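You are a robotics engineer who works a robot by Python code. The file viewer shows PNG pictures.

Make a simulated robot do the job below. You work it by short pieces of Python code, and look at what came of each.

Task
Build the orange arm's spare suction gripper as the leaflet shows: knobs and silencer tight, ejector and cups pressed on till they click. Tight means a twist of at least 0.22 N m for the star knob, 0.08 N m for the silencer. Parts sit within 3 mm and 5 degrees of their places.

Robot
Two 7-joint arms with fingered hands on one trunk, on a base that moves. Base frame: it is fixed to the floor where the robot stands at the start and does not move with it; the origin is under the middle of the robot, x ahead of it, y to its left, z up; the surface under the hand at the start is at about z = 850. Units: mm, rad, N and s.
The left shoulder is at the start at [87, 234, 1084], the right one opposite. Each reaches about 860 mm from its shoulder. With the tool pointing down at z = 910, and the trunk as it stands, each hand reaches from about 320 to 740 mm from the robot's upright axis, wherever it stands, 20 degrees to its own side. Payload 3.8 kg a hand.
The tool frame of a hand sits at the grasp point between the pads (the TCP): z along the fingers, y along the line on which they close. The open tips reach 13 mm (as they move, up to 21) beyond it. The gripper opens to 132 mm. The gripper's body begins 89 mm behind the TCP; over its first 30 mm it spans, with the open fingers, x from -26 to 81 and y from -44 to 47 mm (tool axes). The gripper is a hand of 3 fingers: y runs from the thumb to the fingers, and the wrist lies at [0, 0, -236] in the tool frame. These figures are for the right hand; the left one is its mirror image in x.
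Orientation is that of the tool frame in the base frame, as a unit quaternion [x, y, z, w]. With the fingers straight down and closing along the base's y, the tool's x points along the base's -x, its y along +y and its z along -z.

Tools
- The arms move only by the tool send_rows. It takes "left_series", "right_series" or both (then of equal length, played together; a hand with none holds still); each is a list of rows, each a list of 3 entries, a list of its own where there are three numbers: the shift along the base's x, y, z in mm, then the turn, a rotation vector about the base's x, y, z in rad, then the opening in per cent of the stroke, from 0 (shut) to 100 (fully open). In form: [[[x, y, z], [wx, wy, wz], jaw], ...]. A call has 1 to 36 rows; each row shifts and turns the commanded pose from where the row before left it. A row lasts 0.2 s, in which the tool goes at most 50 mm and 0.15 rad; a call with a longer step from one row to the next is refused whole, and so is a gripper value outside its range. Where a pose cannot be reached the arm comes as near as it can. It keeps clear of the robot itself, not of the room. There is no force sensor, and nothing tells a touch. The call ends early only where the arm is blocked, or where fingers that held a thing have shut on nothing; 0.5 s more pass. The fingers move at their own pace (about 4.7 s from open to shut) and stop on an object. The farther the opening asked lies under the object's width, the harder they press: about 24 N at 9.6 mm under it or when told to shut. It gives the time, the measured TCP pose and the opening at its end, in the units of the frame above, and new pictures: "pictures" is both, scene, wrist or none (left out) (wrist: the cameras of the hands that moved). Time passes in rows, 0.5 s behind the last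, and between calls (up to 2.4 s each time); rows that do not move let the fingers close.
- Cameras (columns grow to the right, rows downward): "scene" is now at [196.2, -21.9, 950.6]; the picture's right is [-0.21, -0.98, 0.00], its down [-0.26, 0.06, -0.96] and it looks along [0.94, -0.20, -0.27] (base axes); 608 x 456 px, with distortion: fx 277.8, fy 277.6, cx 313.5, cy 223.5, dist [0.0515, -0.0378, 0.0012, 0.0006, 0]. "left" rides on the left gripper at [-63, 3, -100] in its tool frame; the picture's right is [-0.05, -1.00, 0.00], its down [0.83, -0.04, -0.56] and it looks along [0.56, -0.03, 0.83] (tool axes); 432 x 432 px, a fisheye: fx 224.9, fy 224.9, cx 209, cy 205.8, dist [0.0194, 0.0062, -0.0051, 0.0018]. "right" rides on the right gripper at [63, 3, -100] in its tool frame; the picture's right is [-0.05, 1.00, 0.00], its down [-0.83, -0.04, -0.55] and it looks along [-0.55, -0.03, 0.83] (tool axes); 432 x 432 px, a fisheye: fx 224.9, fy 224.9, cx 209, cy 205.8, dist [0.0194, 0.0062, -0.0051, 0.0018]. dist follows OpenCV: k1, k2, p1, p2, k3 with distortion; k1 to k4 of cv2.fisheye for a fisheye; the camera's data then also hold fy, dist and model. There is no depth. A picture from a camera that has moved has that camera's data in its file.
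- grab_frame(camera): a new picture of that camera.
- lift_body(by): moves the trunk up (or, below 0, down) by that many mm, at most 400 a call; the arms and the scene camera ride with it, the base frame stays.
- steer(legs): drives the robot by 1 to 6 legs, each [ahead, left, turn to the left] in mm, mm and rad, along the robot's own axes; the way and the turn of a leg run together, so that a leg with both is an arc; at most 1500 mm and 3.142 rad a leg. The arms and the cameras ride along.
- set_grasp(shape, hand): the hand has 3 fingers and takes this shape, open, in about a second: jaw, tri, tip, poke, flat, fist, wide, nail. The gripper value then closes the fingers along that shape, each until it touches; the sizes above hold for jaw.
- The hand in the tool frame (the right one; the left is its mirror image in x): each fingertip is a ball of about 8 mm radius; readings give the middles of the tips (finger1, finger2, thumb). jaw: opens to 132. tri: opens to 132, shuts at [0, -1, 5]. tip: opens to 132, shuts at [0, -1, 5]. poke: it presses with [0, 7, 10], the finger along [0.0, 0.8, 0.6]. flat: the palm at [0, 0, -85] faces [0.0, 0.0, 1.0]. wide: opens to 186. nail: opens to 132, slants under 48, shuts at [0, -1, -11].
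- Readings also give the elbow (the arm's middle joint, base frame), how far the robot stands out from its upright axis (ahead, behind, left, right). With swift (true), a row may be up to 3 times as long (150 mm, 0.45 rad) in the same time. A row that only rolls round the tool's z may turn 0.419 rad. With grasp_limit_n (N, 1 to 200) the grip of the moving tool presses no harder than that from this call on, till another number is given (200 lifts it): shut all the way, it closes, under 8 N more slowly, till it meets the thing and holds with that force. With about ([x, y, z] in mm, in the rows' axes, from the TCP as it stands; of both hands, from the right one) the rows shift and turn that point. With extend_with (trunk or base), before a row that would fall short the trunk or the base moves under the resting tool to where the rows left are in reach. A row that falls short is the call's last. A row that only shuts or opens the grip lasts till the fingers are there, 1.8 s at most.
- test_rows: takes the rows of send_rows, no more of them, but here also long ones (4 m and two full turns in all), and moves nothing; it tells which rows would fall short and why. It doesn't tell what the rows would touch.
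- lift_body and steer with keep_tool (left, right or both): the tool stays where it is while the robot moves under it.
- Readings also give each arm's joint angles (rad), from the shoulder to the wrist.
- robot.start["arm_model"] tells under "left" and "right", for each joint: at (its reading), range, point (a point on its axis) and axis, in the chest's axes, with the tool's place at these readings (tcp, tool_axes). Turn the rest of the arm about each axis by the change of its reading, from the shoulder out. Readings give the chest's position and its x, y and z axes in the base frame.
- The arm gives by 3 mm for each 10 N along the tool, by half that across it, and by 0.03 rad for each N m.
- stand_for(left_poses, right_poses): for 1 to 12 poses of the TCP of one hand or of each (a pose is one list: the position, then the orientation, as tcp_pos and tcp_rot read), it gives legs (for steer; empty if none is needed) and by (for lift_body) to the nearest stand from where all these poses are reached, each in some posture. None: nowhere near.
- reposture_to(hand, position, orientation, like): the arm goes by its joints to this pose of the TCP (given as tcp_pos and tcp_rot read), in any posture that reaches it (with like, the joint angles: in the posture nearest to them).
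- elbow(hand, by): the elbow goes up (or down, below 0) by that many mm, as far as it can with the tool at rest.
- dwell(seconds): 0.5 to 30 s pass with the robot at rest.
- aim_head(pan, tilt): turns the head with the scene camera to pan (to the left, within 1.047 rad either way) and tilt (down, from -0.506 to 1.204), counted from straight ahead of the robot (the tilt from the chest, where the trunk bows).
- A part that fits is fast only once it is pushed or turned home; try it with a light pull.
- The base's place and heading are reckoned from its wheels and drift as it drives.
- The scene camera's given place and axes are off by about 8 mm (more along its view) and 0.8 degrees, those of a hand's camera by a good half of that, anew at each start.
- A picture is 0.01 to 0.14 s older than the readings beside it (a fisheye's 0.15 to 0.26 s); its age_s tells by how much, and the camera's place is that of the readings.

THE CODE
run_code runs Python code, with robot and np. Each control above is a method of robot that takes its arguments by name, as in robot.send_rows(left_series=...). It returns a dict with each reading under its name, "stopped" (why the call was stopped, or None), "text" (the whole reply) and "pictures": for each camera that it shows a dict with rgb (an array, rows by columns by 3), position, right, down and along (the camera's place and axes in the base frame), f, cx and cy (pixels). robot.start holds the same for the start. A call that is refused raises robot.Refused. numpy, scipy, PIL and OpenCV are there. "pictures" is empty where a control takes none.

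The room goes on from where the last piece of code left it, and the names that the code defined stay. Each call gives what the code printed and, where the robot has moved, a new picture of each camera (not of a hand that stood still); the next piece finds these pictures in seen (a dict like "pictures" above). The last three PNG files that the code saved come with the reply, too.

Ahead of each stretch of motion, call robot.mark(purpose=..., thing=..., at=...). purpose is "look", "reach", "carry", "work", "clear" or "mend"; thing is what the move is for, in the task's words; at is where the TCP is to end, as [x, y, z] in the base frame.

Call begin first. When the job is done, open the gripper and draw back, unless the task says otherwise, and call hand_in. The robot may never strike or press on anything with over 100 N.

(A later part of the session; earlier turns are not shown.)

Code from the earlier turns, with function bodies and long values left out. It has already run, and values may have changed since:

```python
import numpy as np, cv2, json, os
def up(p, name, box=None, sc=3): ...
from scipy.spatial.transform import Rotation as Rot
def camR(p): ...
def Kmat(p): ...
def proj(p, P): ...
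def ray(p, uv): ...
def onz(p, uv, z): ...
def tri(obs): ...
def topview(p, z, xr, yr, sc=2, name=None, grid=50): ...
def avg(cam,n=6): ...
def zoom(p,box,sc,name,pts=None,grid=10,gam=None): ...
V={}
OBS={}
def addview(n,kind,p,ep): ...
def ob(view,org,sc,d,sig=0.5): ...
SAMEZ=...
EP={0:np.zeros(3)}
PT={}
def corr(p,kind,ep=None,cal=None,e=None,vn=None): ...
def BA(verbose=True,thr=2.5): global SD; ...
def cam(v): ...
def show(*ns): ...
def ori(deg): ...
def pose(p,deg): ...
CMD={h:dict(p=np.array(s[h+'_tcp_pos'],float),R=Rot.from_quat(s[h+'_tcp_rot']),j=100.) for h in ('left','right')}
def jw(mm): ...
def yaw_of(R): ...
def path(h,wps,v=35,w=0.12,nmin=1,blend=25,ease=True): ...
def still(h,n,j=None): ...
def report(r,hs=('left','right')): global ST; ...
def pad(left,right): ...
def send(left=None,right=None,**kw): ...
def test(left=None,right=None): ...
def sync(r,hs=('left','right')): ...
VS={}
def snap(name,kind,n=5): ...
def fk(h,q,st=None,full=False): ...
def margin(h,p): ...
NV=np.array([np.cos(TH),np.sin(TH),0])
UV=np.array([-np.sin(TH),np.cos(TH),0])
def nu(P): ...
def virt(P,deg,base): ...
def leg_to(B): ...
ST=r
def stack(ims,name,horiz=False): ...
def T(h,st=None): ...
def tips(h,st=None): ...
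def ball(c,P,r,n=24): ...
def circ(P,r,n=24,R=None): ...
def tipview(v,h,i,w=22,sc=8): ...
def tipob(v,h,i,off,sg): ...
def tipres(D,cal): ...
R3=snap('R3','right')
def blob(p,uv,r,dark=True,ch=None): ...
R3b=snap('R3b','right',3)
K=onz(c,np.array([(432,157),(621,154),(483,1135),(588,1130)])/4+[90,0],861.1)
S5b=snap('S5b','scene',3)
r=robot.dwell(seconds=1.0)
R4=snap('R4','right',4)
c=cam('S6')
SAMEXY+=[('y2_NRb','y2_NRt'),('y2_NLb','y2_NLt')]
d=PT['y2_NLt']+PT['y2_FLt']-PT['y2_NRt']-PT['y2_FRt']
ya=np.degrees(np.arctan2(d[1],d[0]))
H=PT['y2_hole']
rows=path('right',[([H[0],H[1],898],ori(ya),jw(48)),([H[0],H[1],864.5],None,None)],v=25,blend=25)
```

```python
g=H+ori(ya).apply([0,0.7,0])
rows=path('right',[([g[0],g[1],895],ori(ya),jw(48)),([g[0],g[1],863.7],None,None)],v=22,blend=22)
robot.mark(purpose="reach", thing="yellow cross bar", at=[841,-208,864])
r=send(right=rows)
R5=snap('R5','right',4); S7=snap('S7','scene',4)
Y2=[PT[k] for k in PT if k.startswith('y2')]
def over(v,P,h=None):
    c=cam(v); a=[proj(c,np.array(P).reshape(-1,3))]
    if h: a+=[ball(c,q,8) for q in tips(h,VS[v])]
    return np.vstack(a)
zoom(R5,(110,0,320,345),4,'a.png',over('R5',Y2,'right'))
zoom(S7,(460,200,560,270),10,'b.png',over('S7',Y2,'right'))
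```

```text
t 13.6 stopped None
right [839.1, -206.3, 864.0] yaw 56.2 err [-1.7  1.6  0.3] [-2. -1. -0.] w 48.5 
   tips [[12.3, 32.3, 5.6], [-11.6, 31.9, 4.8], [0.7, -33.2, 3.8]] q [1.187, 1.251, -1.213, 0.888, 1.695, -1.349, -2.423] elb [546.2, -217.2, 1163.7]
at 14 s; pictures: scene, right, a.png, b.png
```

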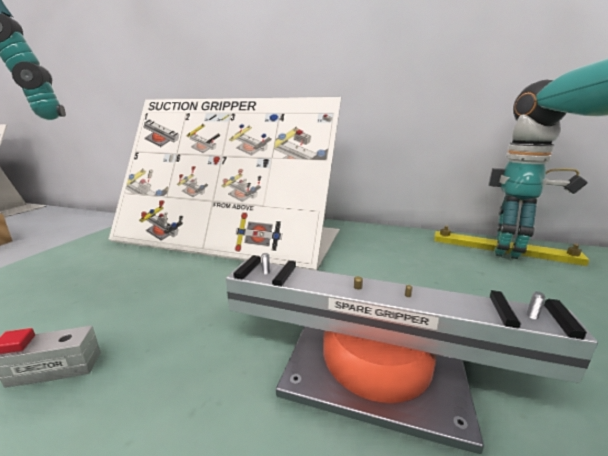

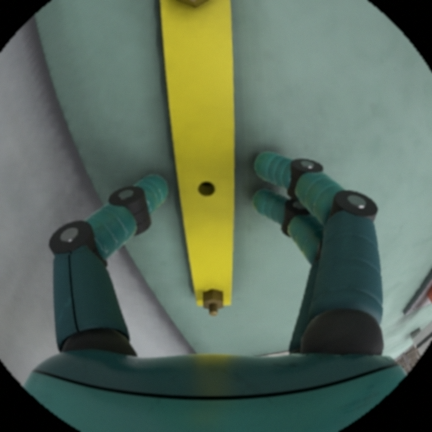

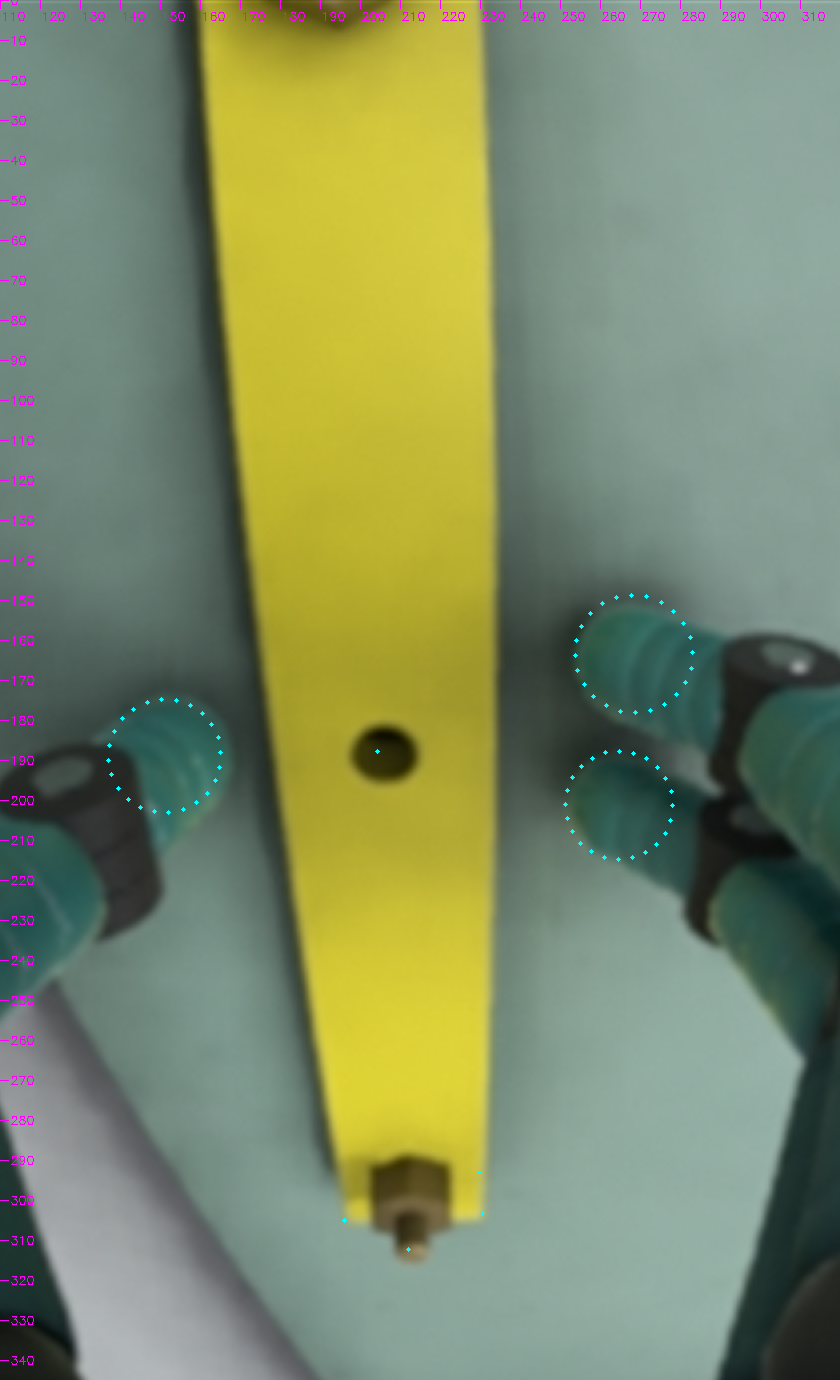

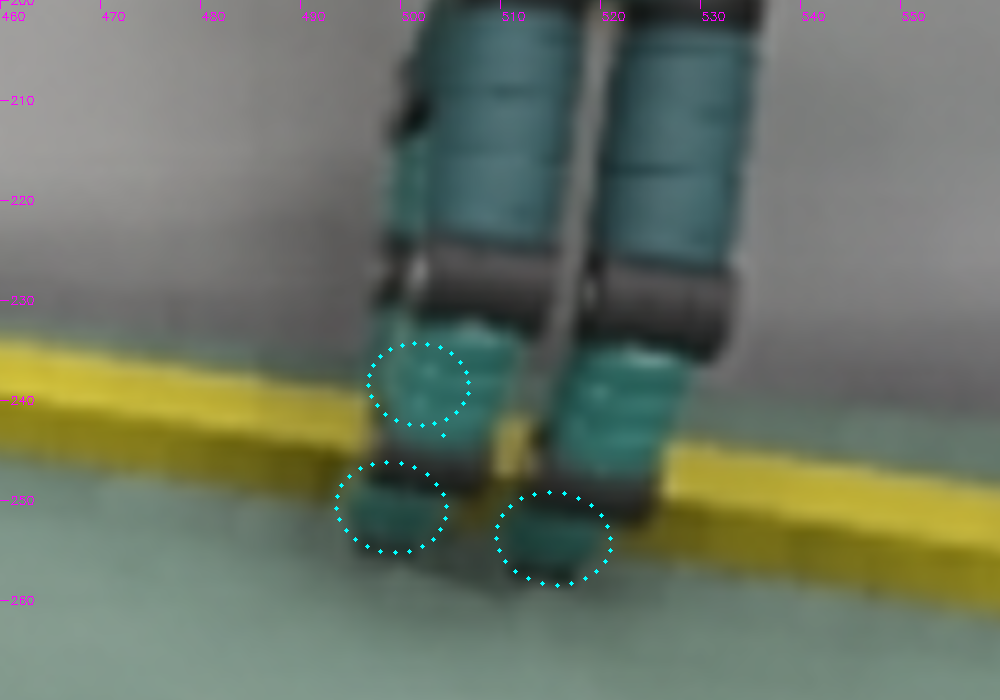

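```python
ob('R5',(0,0),1,dict(y2_hole=tuple(blob(R5,(206,188.3),13))+(.3,)))
ob('R5',(110,0),4,dict(y2_nipL=(412,1252),y2_NLt=(485,1219),y2_FLt=(345,1223)))
robot.mark(purpose="reach", thing="yellow cross bar", at=[840,-207,864])
r=send(right=[[[0.9,-0.8,-0.3],[0,0,0],0]]+still('right',1,0))
R6=snap('R6','right',4)
def tool(P,h,st=None):
    p,R=T(h,st); return R.inv().apply(np.asarray(P)-p)
u=blob(R6,(208,188),13); print(u,tool(onz(cam('R6'),u,861.4),'right'))
zoom(R6,(110,0,320,345),4,'a.png',over('R6',Y2,'right'))
```

```text
t 14.5 stopped None
right [839.9, -208.6, 864.5] yaw 56.2 err [-1.8  0.1  1.1] [-2. -1. -0.] w 35.7 
   tips [[11.7, 25.3, 5.4], [-12.1, 24.8, 5.3], [1.1, -25.9, 4.2]] q [1.187, 1.25, -1.213, 0.88, 1.695, -1.349, -2.428] elb [548.2, -212.7, 1161.1]
[208.041 188.879] [-1.464 -0.303  3.099]
at 14 s; pictures: scene, right, a.png
```

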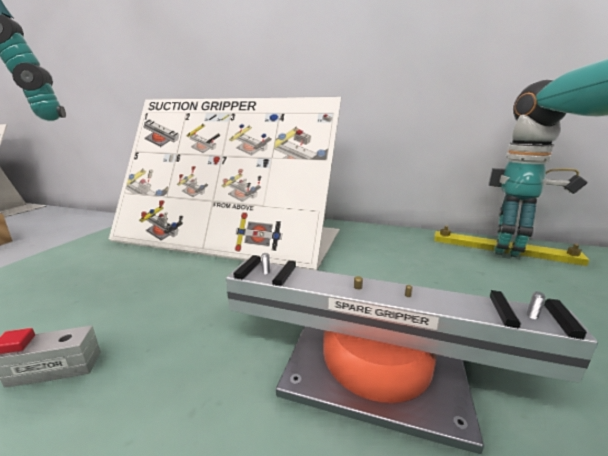

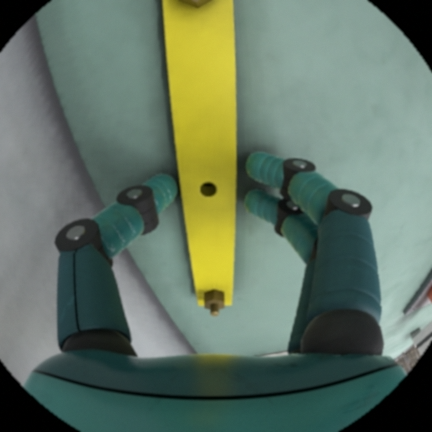

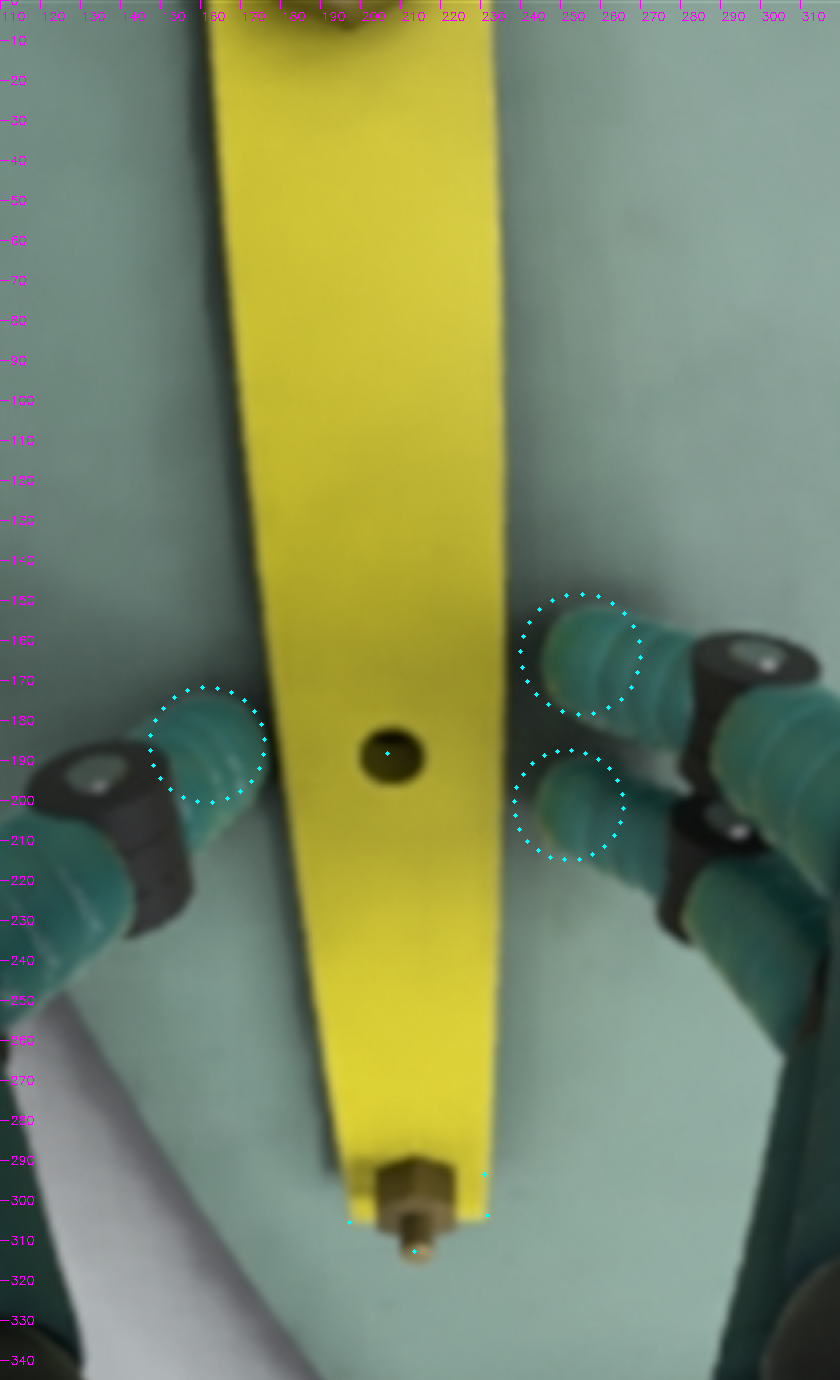

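```python
r=send(right=still('right',3,0))
R6=snap('R6','right',4); u=blob(R6,(208,188),13); print(u,tool(onz(cam('R6'),u,861.4),'right'))
assert 25<r['right_width']<33
robot.mark(purpose="carry", thing="yellow cross bar", at=[676,226,943])
r=send(right=[[[0,0,z],[0,0,0],0] for z in (3,6,9,9)])
R7=snap('R7','right',4); u=blob(R7,(208,188),13); print(u)
S8=snap('S8','scene',4)
stack([zoom(R6,(110,0,320,345),3,None),zoom(R7,(110,0,320,345),3,None)],'a.png',True)
zoom(S8,(420,180,608,280),7,'b.png')
```

```text
t 15.6 stopped None
right [840.2, -208.8, 864.0] yaw 56.2 err [-1.5 -0.1  0.6] [-2. -1. -0.] w 28.3 
   tips [[12.2, 20.5, 4.3], [-11.6, 19.9, 3.9], [-0.3, -21.0, 2.7]] q [1.187, 1.25, -1.213, 0.88, 1.695, -1.347, -2.428] elb [548.2, -212.7, 1161.1]
[210.687 189.29 ] [-0.902 -0.179  2.599]
t 16.9 stopped None
right [839.4, -207.4, 888.5] yaw 56.2 err [-2.3  1.3 -1.9] [-2. -1. -0.] w 27.1 
   tips [[12.2, 20.5, 4.3], [-12.2, 20.7, 4.8], [-0.3, -21.0, 2.7]] q [1.216, 1.283, -1.197, 0.918, 1.688, -1.396, -2.409] elb [544.0, -221.1, 1176.5]
[210.593 189.333]
at 17 s; pictures: scene, right, a.png, b.png
```

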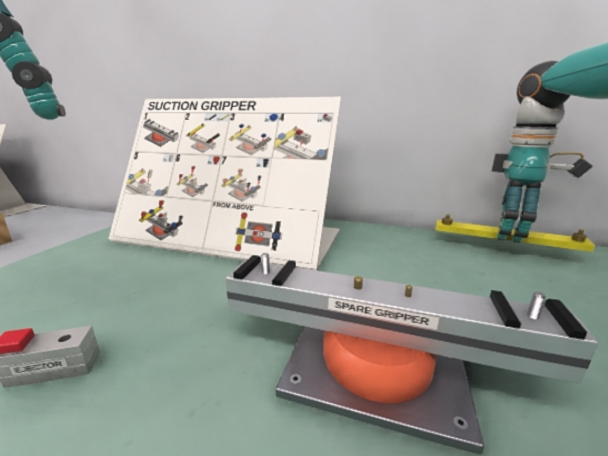

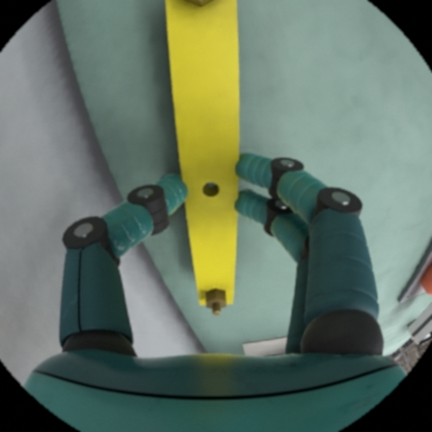

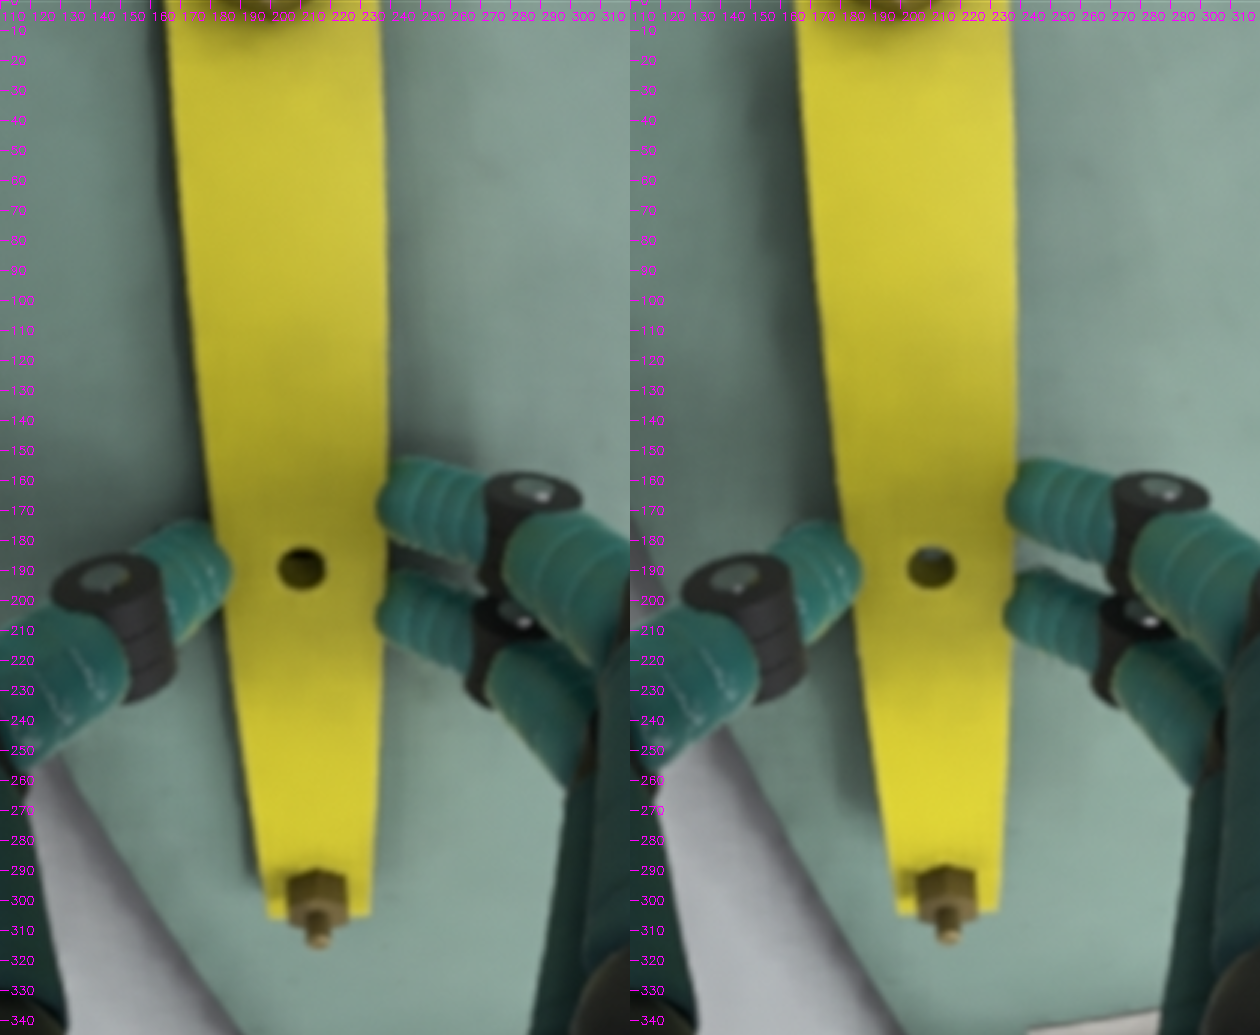

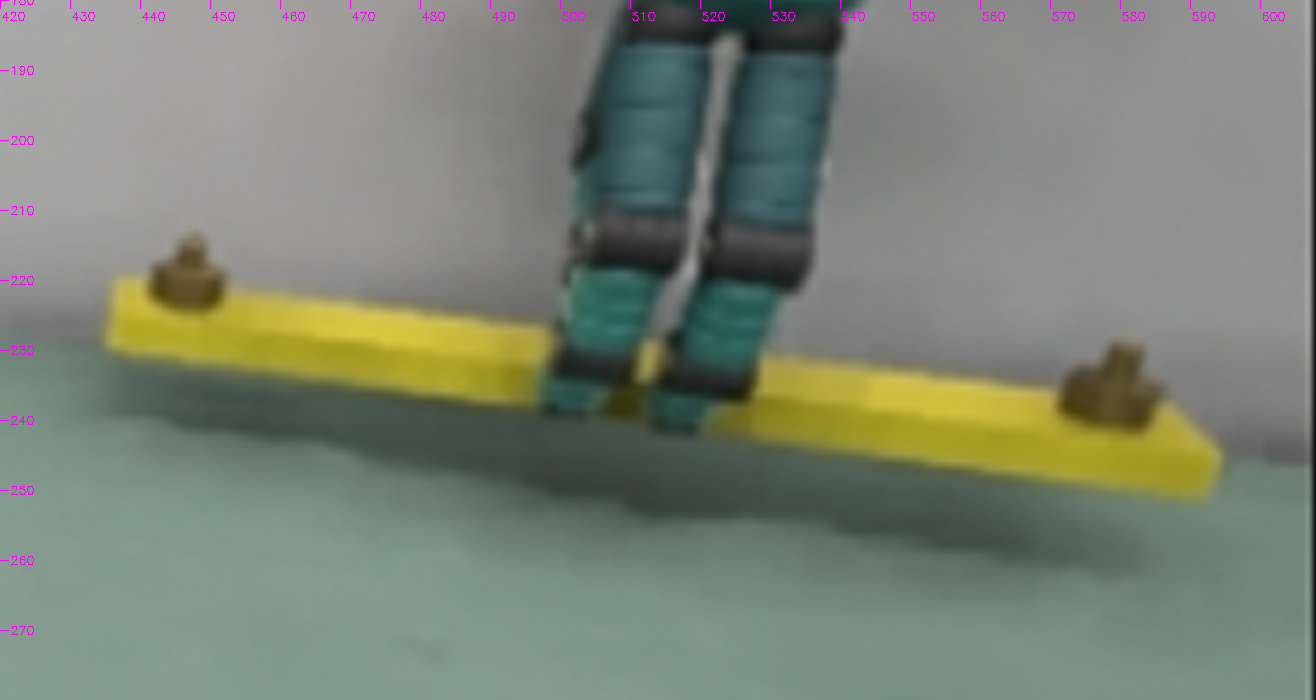

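```python
rows=path('right',[([822,-180,965],ori(50),0),([680,85,1015],ori(-0.4),0)],v=38,blend=50)
t=test(right=rows)
assert 'every row' in t['text']
robot.mark(purpose="carry", thing="yellow cross bar", at=[676,226,943])
r=send(right=rows)
assert r['right_width']>24 and not r['stopped']
R8=snap('R8','right',4); print(blob(R8,(210,189),13))
C=np.r_[(90*NV+400*UV)[:2],np.radians(-10.4)]
lg=leg_to(C); print(C,lg)
b0=ST['robot x, y, heading']
r=robot.steer(legs=[lg]); print(r['text']); ST=r
b1=r['robot x, y, heading']
for h in CMD:
    Rz=Rot.from_rotvec([0,0,b1[2]-b0[2]])
    CMD[h]['p']=Rz.apply(CMD[h]['p']-[b0[0],b0[1],0])+[b1[0],b1[1],0]; CMD[h]['R']=Rz*CMD[h]['R']
report(r)
CUR=2; EP[2]=np.zeros(3)
```

```text
TEST every row is in reach
right fingertips at the last pose, as now bent (base frame): [[666.0, 106.0, 1010.0], [690.0, 106.0, 1009.0], [678.0, 65.0, 1011.0]]
t 19.8 stopped None
right [676.7, 84.1, 1013.6] yaw -0.3 err [-3.3 -0.9 -1.4] [-2.  2.  1.] w 27.5 
   tips [[12.1, 20.2, 5.2], [-12.2, 20.7, 4.8], [-0.3, -21.0, 2.7]] q [1.522, 1.262, -1.154, 1.936, 1.723, -1.604, -0.293] elb [562.2, -191.5, 1235.9]
[210.395 190.161]
[252.874 322.73   -0.182] [53.65046812730467, 115.66833511279876, -0.4365142422074103]
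clock: 21.8
left_tcp_pos: [759.3, 359.4, 1086.1]
left_tcp_rot: [0.087, 0.996, 0.001, 0.001]
left_width: 132.1
left_shape: jaw
left_fingertips: [[-11.7, 74.4, 5.6], [12.1, 74.4, 5.0], [-0.3, -75.0, 3.5]]
left_joint angles: [1.691, 0.838, -1.038, 1.51, -1.463, 1.834, -0.511]
left_elbow: [634.9, 619.4, 1241.1]
right_tcp_pos: [633.3, 16.2, 1012.5]
right_tcp_rot: [0.213, 0.977, -0.001, -0.001]
right_width: 27.3
right_shape: jaw
right_fingertips: [[12.5, 19.6, 4.1], [-12.2, 20.7, 4.8], [-0.3, -21.0, 2.7]]
right_joint angles: [1.522, 1.262, -1.154, 1.934, 1.724, -1.604, -0.297]
right_elbow: [415.4, -189.1, 1237.5]
trunk travel left (down, up): [-476.0, 5.0]
robot x, y, heading: [251.9, 323.3, -0.171]
stands out: [580.0, 280.0, 430.0, 541.0]
chest position: [241.0, 324.8, 1180.2]
chest axes: [[0.9745, -0.1694, -0.1472], [0.1712, 0.9852, -0.0003], [0.1451, -0.0249, 0.9891]]
head pan, tilt: [-0.421, 0.351]
t 21.8 stopped None
left [759.3, 359.4, 1086.1] yaw -10.0 err [-0.8 -0.9 -0.4] [-2. -1. -3.] w 132.1 
   tips [[-11.7, 74.4, 5.6], [12.1, 74.4, 5.0], [-0.3, -75.0, 3.5]] q [1.691, 0.838, -1.038, 1.51, -1.463, 1.834, -0.511] elb [634.9, 619.4, 1241.1]
right [633.3, 16.2, 1012.5] yaw -24.6 err [-2.1 -0.1 -2.5] [-2.  2.  4.] w 27.3 
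   tips [[12.5, 19.6, 4.1], [-12.2, 20.7, 4.8], [-0.3, -21.0, 2.7]] q [1.522, 1.262, -1.154, 1.934, 1.724, -1.604, -0.297] elb [415.4, -189.1, 1237.5]
at 22 s; pictures: scene, right, left
```

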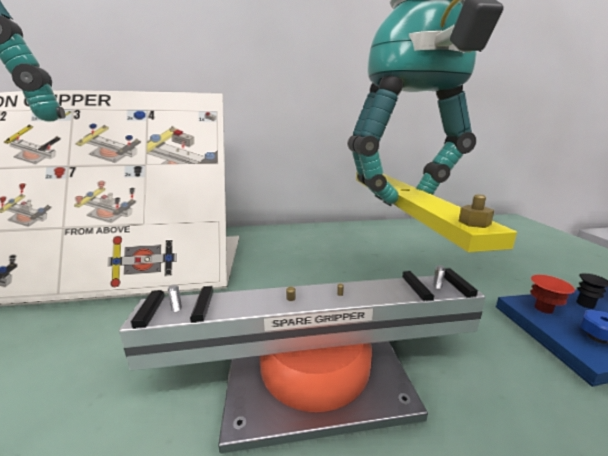

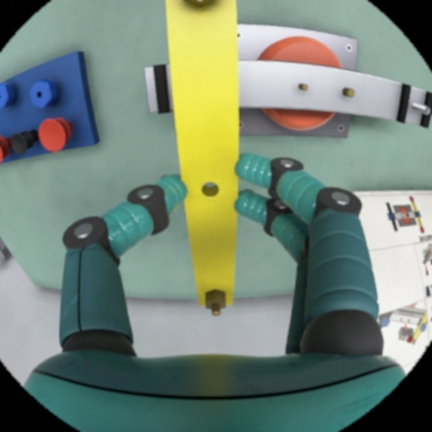

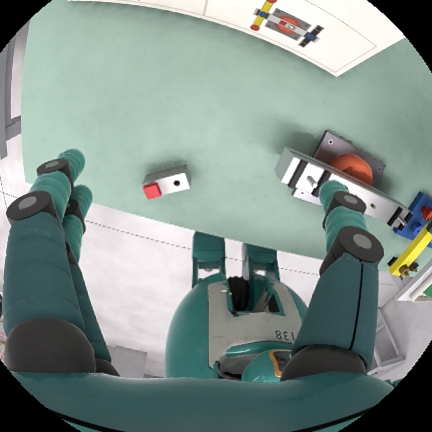

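```python
S9=snap('S9','scene',6); R9=snap('R9','right'); L3=snap('L3','left')
zoom(S9,(110,270,350,456),5.5,'a.png')
zoom(S9,(380,170,608,430),5.5,'b.png')
stack([zoom(R9,(230,15,432,145),6,None),zoom(R9,(0,45,200,160),6,None)],'c.png')
```

```text
at 22 s; pictures: a.png, b.png, c.png
```

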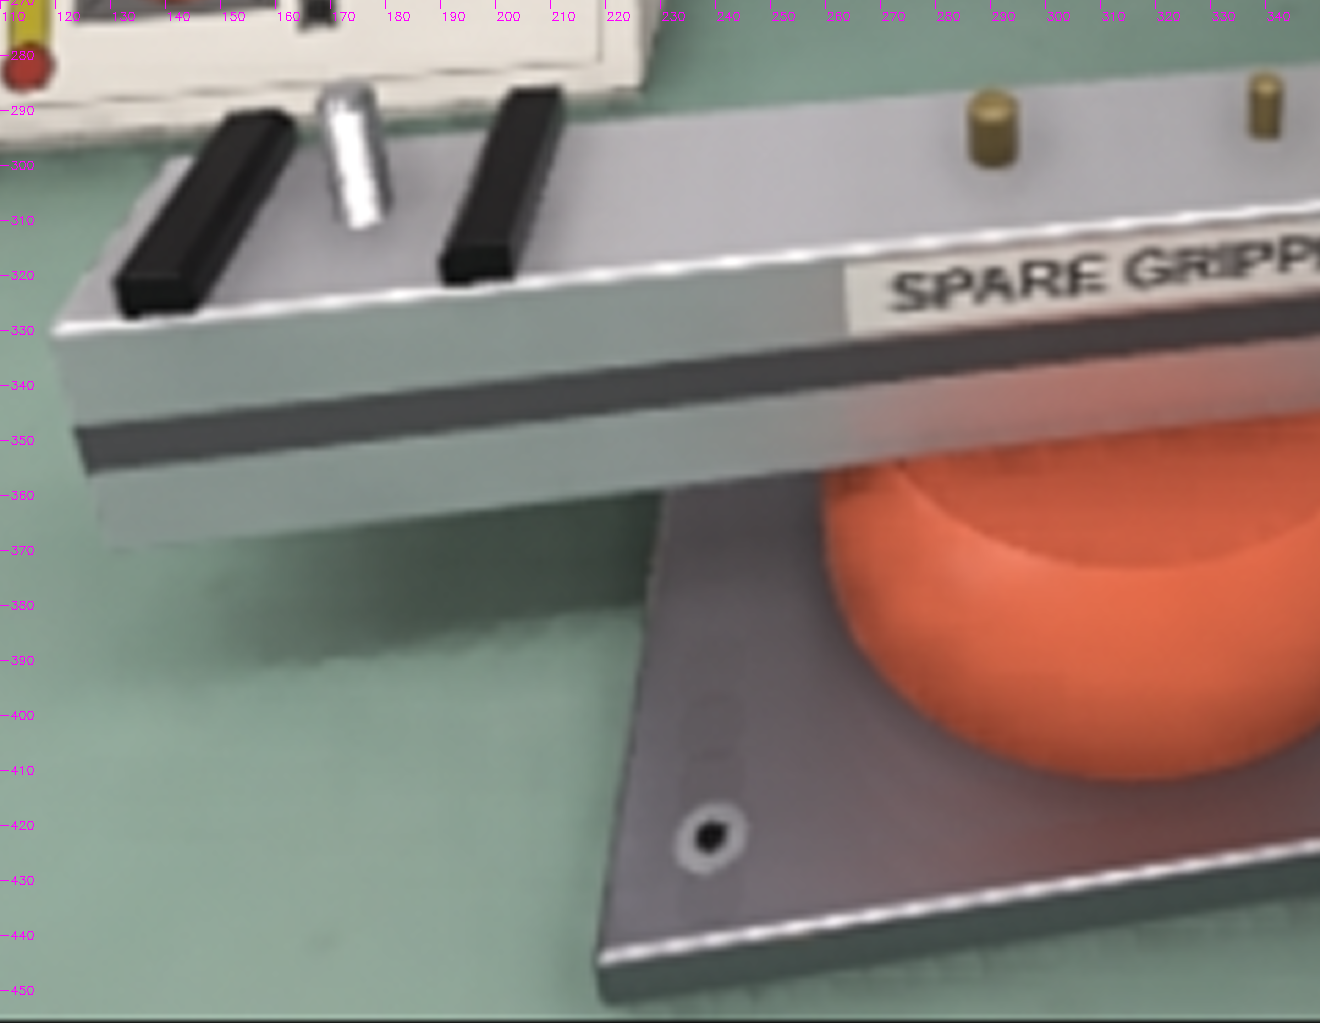

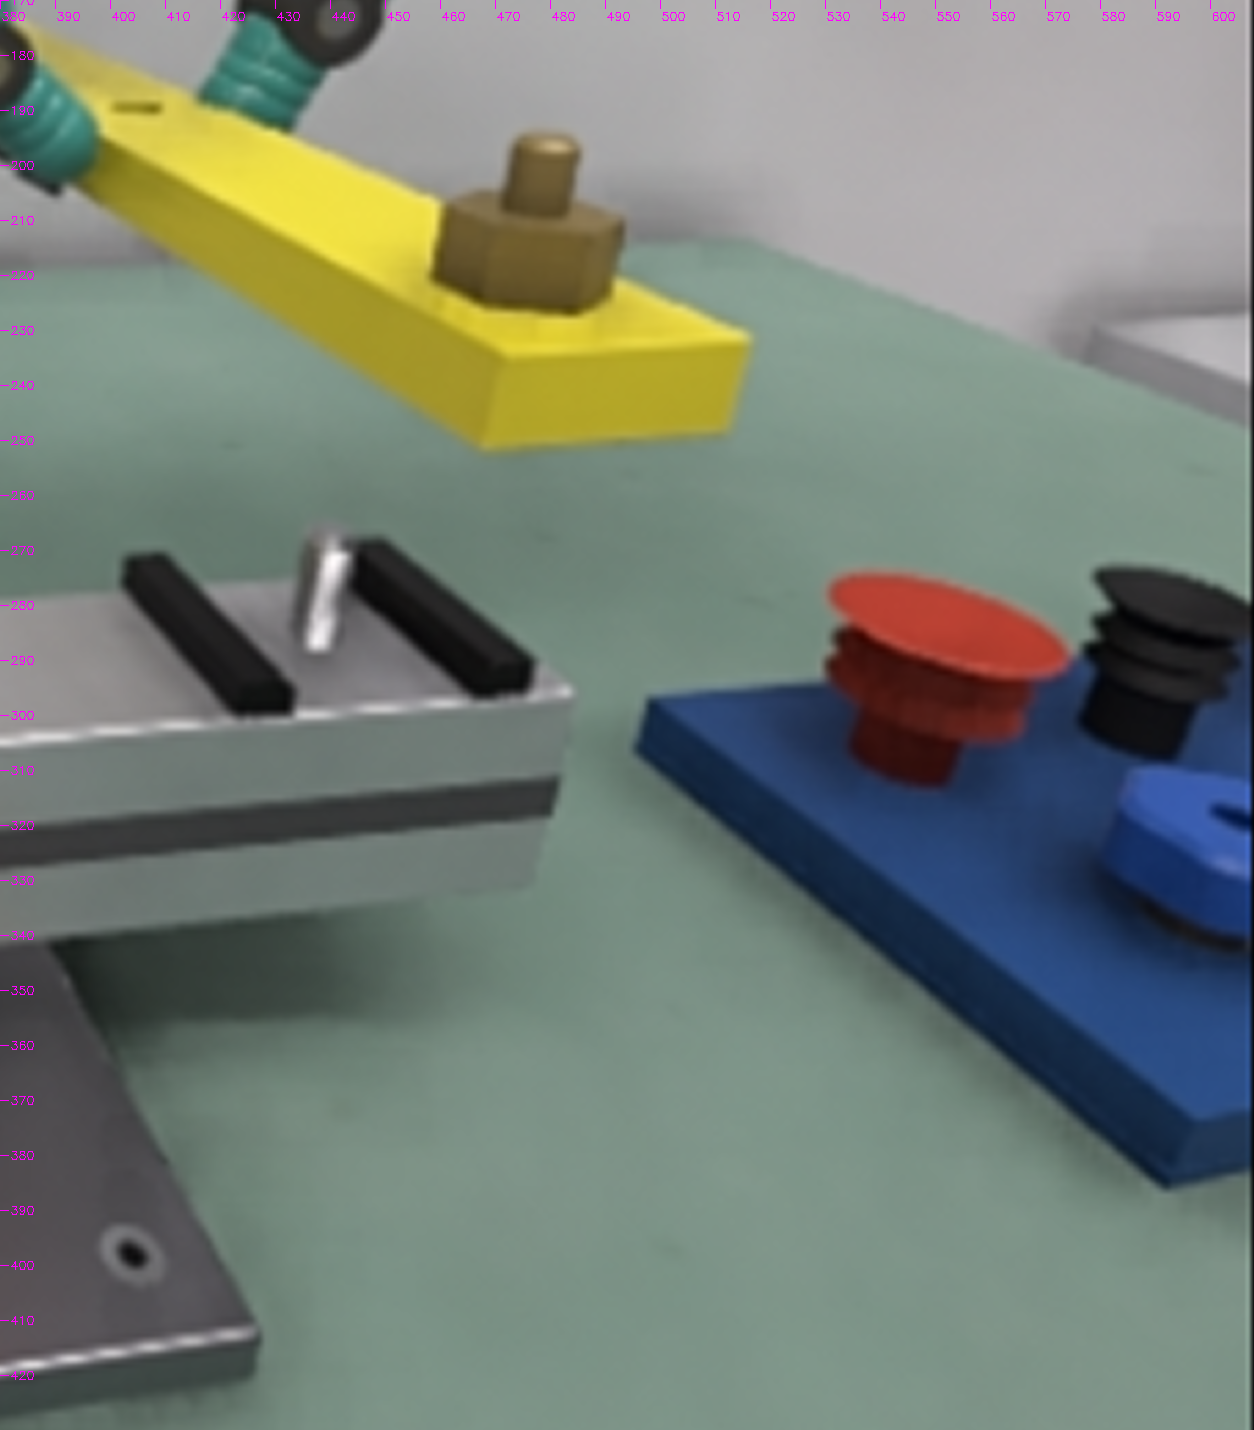

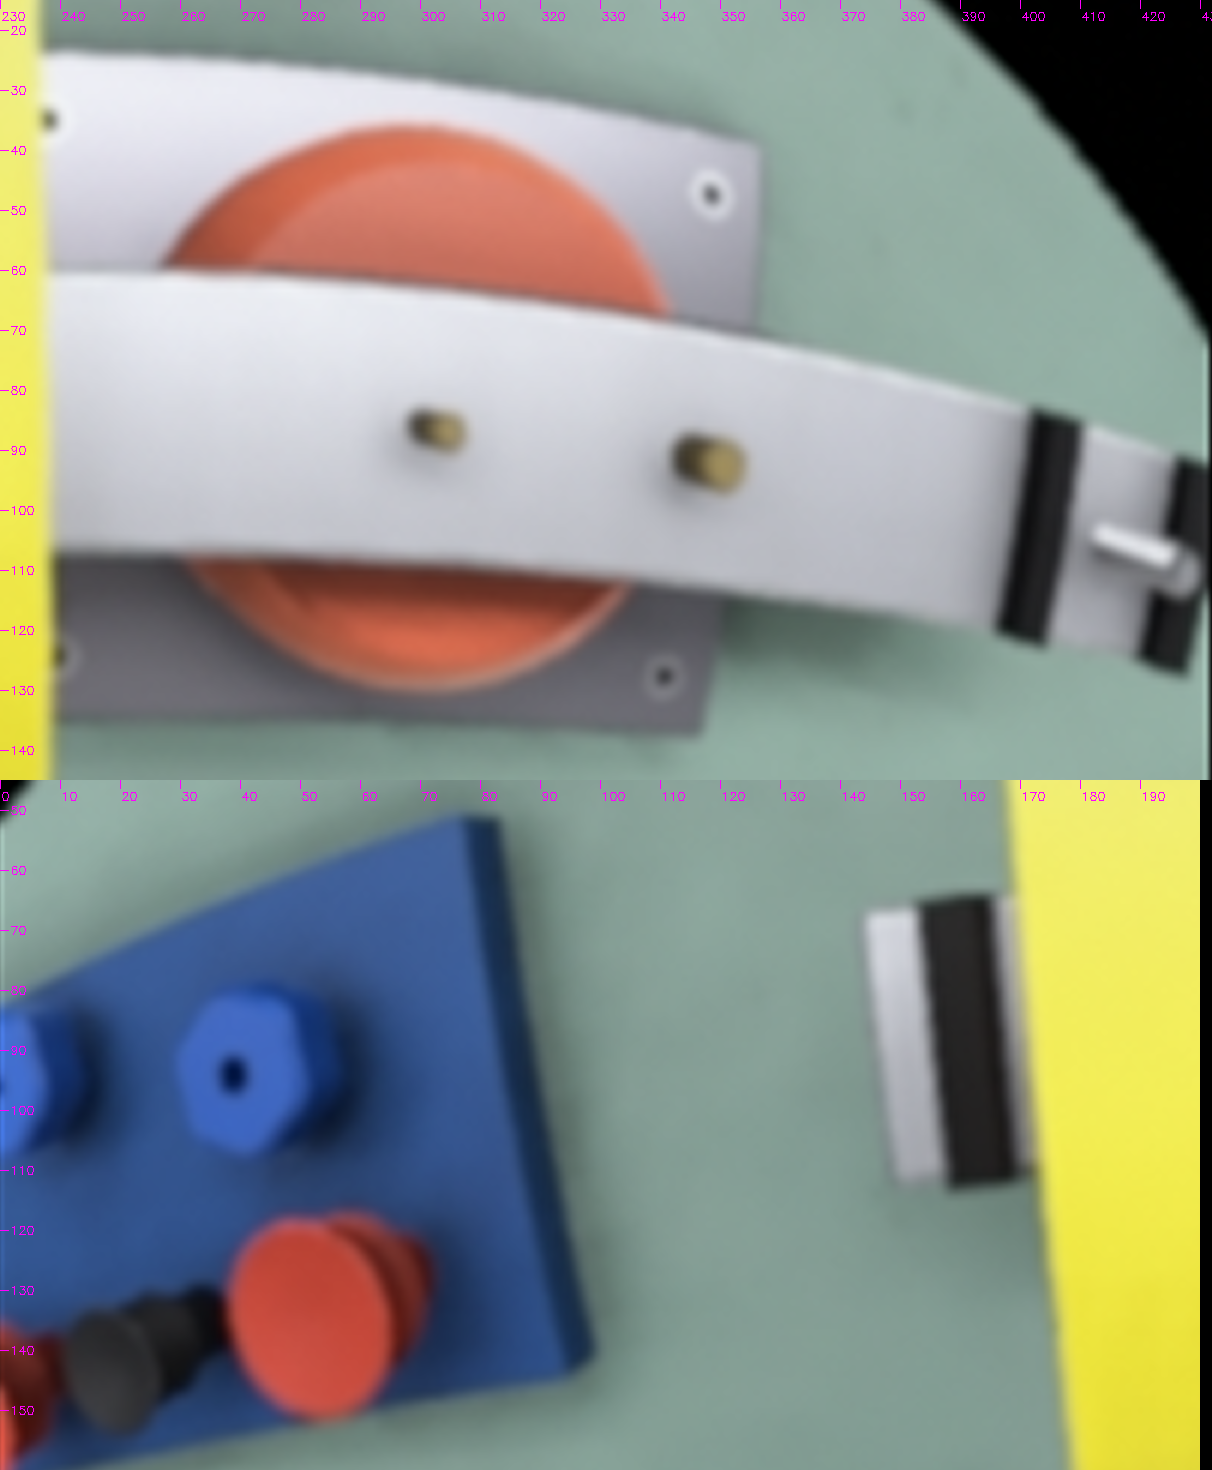

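```python
ob('S9',(110,270),5.5,dict(studL=(345,93),pinL=(992,103,.4),pinR=(1266,81,.4),bm_NLt=(50,331),bm_FLt=(170,157),scNL=(711,837,.25),pl_NLt=(595,959)))
ob('S9',(380,170),5.5,dict(studR=(331,535),bm_NRt=(576,692),bm_NRb=(533,886),scNR=(132,1254,.25),pl_NRt=(262,1333),pl_NRb=(254,1378),tr_FLt=(648,697),tr_FLb=(633,750),tr_NLt=(1195,1120),tr_NLb=(1166,1191),red1=(948,626)))
ob('R9',(230,15),6,dict(scNL=(712,194,.25),scFL=(664,677,.25),pinR=(449,433,.4),pinL=(724,466,.4),studL=(1183,574),pl_NLt=(766,144,.7),pl_FLt=(703,739,.7)))
ob('R9',(0,45-130),6,dict(knA=(234,1075,.3),red1=(311,1319),blk1=(113,1371),tr_NLt=(461,814),tr_NLb=(500,817),tr_FLt=(570,1379),tr_FLb=(599,1356),bm_NRt=(863,910,.7),bm_FRt=(896,1186,.7)))
def autob(v,n,r,sg=.3,dark=True):
    c=cam(v); u0=proj(c,PT[n]); u=blob(c,u0,r,dark); OBS[(v,n)]=(u,sg); print(v,n,u.round(1),(u-u0).round(1)); return u
BA(False)
autob('L3','ej_hole',6); autob('L3','scFL',2.6)
BA(False); show('studL','studR','pinL','pinR','bm_NLt','bm_NRt','ej_hole','pl_NRb')
d=PT['studL']-PT['studR']; print(np.degrees(np.arctan2(d[1],d[0])),np.linalg.norm(d))
d=PT['bm_NLt']-PT['bm_NRt']; print(np.degrees(np.arctan2(d[1],d[0])),np.linalg.norm(d))
stack([zoom(R9,(160,0,260,30),8,None),zoom(R9,(160,170,260,210),8,None),zoom(R9,(160,280,260,320),8,None)],'a.png')
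stack([zoom(R6,(160,0,260,30),8,None),zoom(R6,(160,170,260,210),8,None),zoom(R6,(160,280,260,320),8,None)],'b.png')
zoom(L3,(265,120,432,290),7,'c.png',over('L3',[PT[k] for k in PT if k[0]!='y']))
```

```text
scene [-2.7 -3.6  9.8] [ 1.5 -8.2 -9.7 -0.4] sd [0.6 0.5 0.8] [1.1 1.6 0.9 2.2]
left [1.7 4.4 4.8] [-0.9  4.3 -4.6  1.4] sd [0.6 0.5 0.7] [2.2 2.3 1.8 2. ]
right [-0.1  4.1 -0.6] [-8.  -2.2 -6.4 -0.3] sd [0.6 0.5 0.7] [1.8 1.8 1.8 1.8]
ep {0: array([ 0.633, -0.06 ,  0.008]), 1: array([3.682, 1.884, 0.012]), 2: array([0., 0., 0.])} cost 95.7 n 247
L3 ej_hole [176.4 182.7] [-0.7 -0.1]
L3 scFL [330.3 141.5] [-0.7  0.1]
scene [-2.7 -3.6  9.7] [ 1.5 -8.2 -9.7 -0.4] sd [0.6 0.5 0.8] [1.1 1.6 0.9 2.2]
left [1.7 4.4 4.7] [-0.8  5.  -4.6  1.5] sd [0.6 0.5 0.7] [2.1 2.1 1.7 2. ]
right [-0.1  4.1 -0.6] [-8.  -2.3 -6.5 -0.4] sd [0.6 0.5 0.7] [1.7 1.7 1.8 1.8]
ep {0: array([0.567, 0.093, 0.008]), 1: array([3.697, 2.134, 0.012]), 2: array([0., 0., 0.])} cost 96.4 n 249
studL [676.9 230.4 949.9] [0.6 0.5 0.5]
studR [581.7  21.5 949.9] [0.6 0.6 0.5]
pinL [638.1 146.  939. ] [0.5 0.5 0.5]
pinR [620.  106.1 939. ] [0.5 0.5 0.5]
bm_NLt [673.9 269.4 928.2] [0.7 0.6 0.5]
bm_NRt [549.9  -2.  928.3] [0.6 0.6 0.5]
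ej_hole [663.3 416.6 883. ] [0.7 0.6 0.6]
pl_NRb [537.9  80.4 850.2] [0.6 0.6 0.6]
65.49175480879042 229.59320515806522
65.45514146764896 298.431710591363
at 22 s; pictures: a.png, b.png, c.png
```

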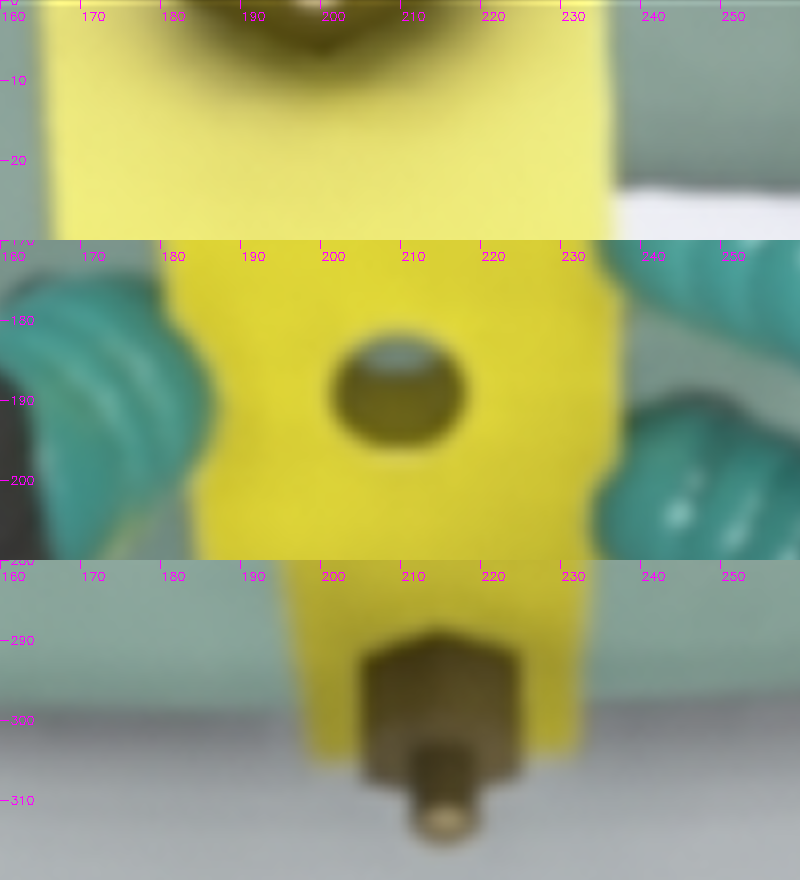

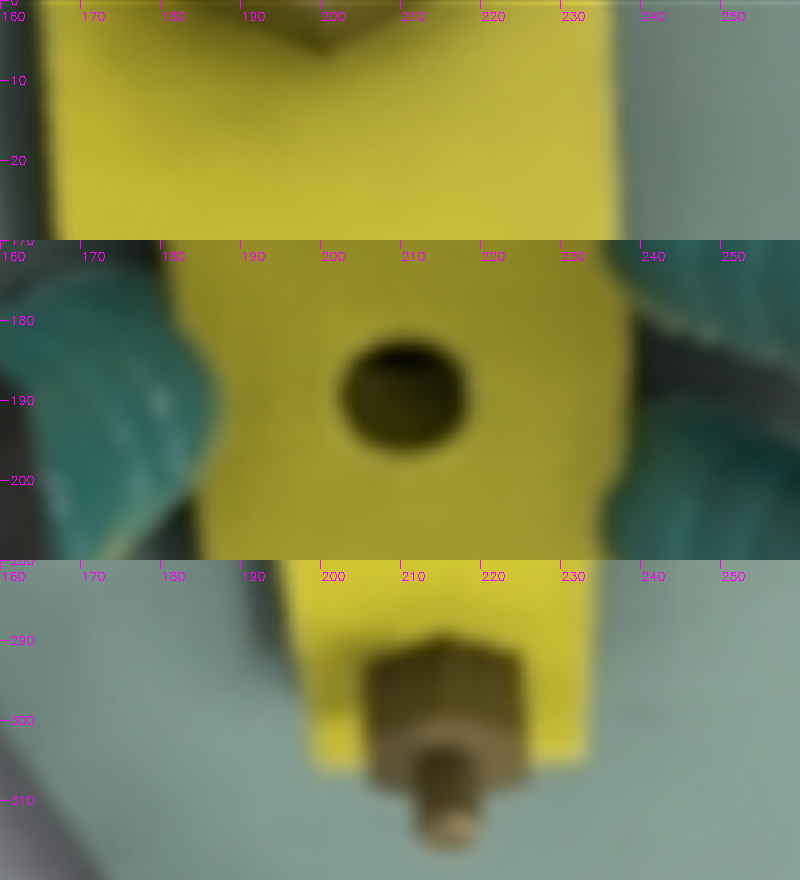

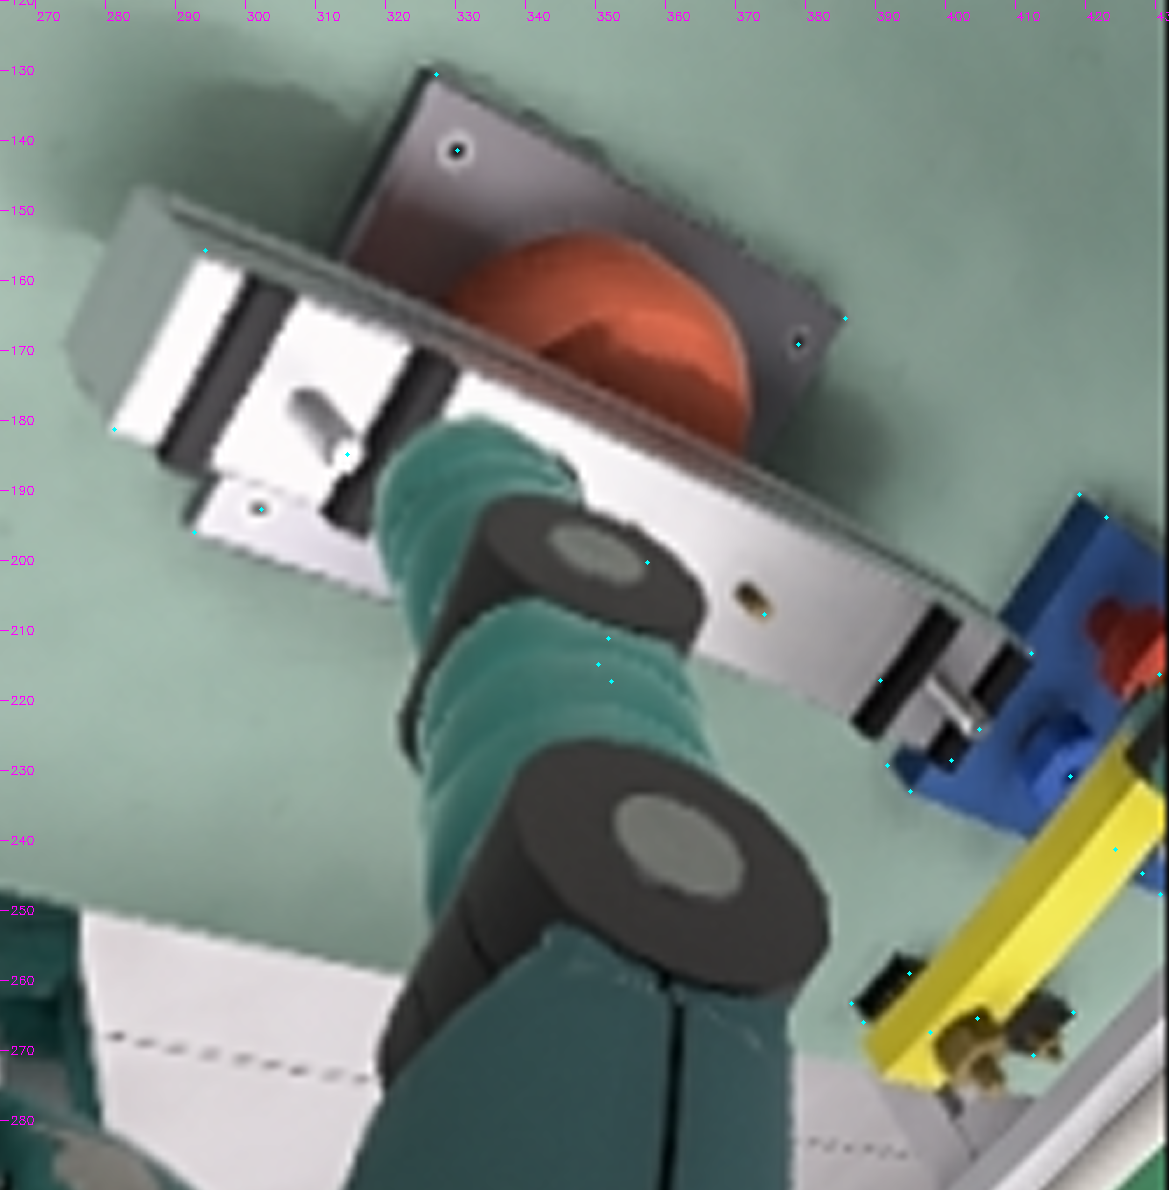

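```python
autob('L3','scFR',2.2); autob('L3','scNL',2.4); ob('L3',(265,120),7,dict(studL=(347,455,.4)))
EJ=np.mean([PT['ej_'+k] for k in ('NLt','NRt','FLt','FRt')],0); d=PT['ej_NLt']+PT['ej_FLt']-PT['ej_NRt']-PT['ej_FRt']; ea=np.degrees(np.arctan2(d[1],d[0])); print(EJ,ea,np.linalg.norm(d)/2)
def intool(v,h,uv,z):
    c=cam(v); c=corr(V[v][1],V[v][0]); p,R=T(h,VS[v]); o=R.inv().apply(c['position']-p); D=R.inv().apply(ray(c,uv))
    Q=o+D*((z-o[2])/D[:,2])[:,None]; return Q[0] if len(Q)==1 else Q
zt=864.0-PT['y2_hole'][2]
hole_t=intool('R9','right',(209.8,189.0),zt); print(hole_t, tool(tri([(cam('R9'),(209.8,189.0)),(cam('S9'),(380+136/5.5,170+107/5.5))])[0],'right'))
E=intool('R9','right',[(166.2,20),(236.7,20),(198.5,306.2),(232.8,305.3)],zt); print(E)
dy=(E[2]+E[3]-E[0]-E[1]); print('bar yaw in tool',np.degrees(np.arctan2(dy[1],-dy[0])))
for v in ('R0','R2','R4','R6','R7','R8','R9'):
    p,R=T('right',VS[v]); print(v,R.inv().apply(V[v][1]['position']-p).round(2),R.inv().apply(V[v][1]['along']).round(4))
BY=-24.55
NV=np.array([np.cos(np.radians(BY)),np.sin(np.radians(BY)),0]); UV=np.array([-NV[1],NV[0],0])
g=PT['studL']-ori(BY).apply(hole_t); g[2]=973
rr=path('right',[(g+[0,0,14]-25*UV,ori(BY),0),(g,None,0)],v=30,nmin=15,blend=20)
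ll=path('left',[([EJ[0]+15,EJ[1]+10,1030],ori(50),jw(48)),([EJ[0],EJ[1],950],ori(ea),None)],w=0.135,blend=50)
print(len(rr),len(ll)); t=test(left=ll,right=rr)
```

```text
L3 scFR [379.  168.8] [ 0.  -0.3]
L3 scNL [301.9 192.6] [-0.4 -0.1]
[660.519 435.442 882.976] 98.41993148439244 71.78126719455598
[-1.174 -0.962  2.476] [-1.342 -0.504  2.069]
[[  86.235  -15.817    2.476]
 [  84.204   14.757    2.476]
 [-122.639  -16.92     2.476]
 [-122.796   14.393    2.476]]
bar yaw in tool -0.20218933082201315
R0 [ 63.11   2.37 -99.61] [-0.555 -0.027  0.832]
R2 [  64.08    3.82 -100.81] [-0.554 -0.03   0.832]
R4 [ 64.03   2.8  -99.78] [-0.556 -0.028  0.83 ]
R6 [ 62.78   2.51 -99.65] [-0.555 -0.028  0.831]
R7 [  63.2     2.59 -101.45] [-0.555 -0.025  0.832]
R8 [ 62.22   2.53 -99.98] [-0.554 -0.03   0.832]
R9 [  63.66    2.25 -102.31] [-0.554 -0.028  0.832]
15 15
TEST every row is in reach
left fingertips at the last pose, as now bent (base frame): [[585.0, 435.0, 945.0], [588.0, 412.0, 945.0], [734.0, 445.0, 946.0]]
right fingertips at the last pose, as now bent (base frame): [[670.0, 255.0, 967.0], [692.0, 245.0, 966.0], [665.0, 213.0, 968.0]]
at 22 s; pictures: scene
```

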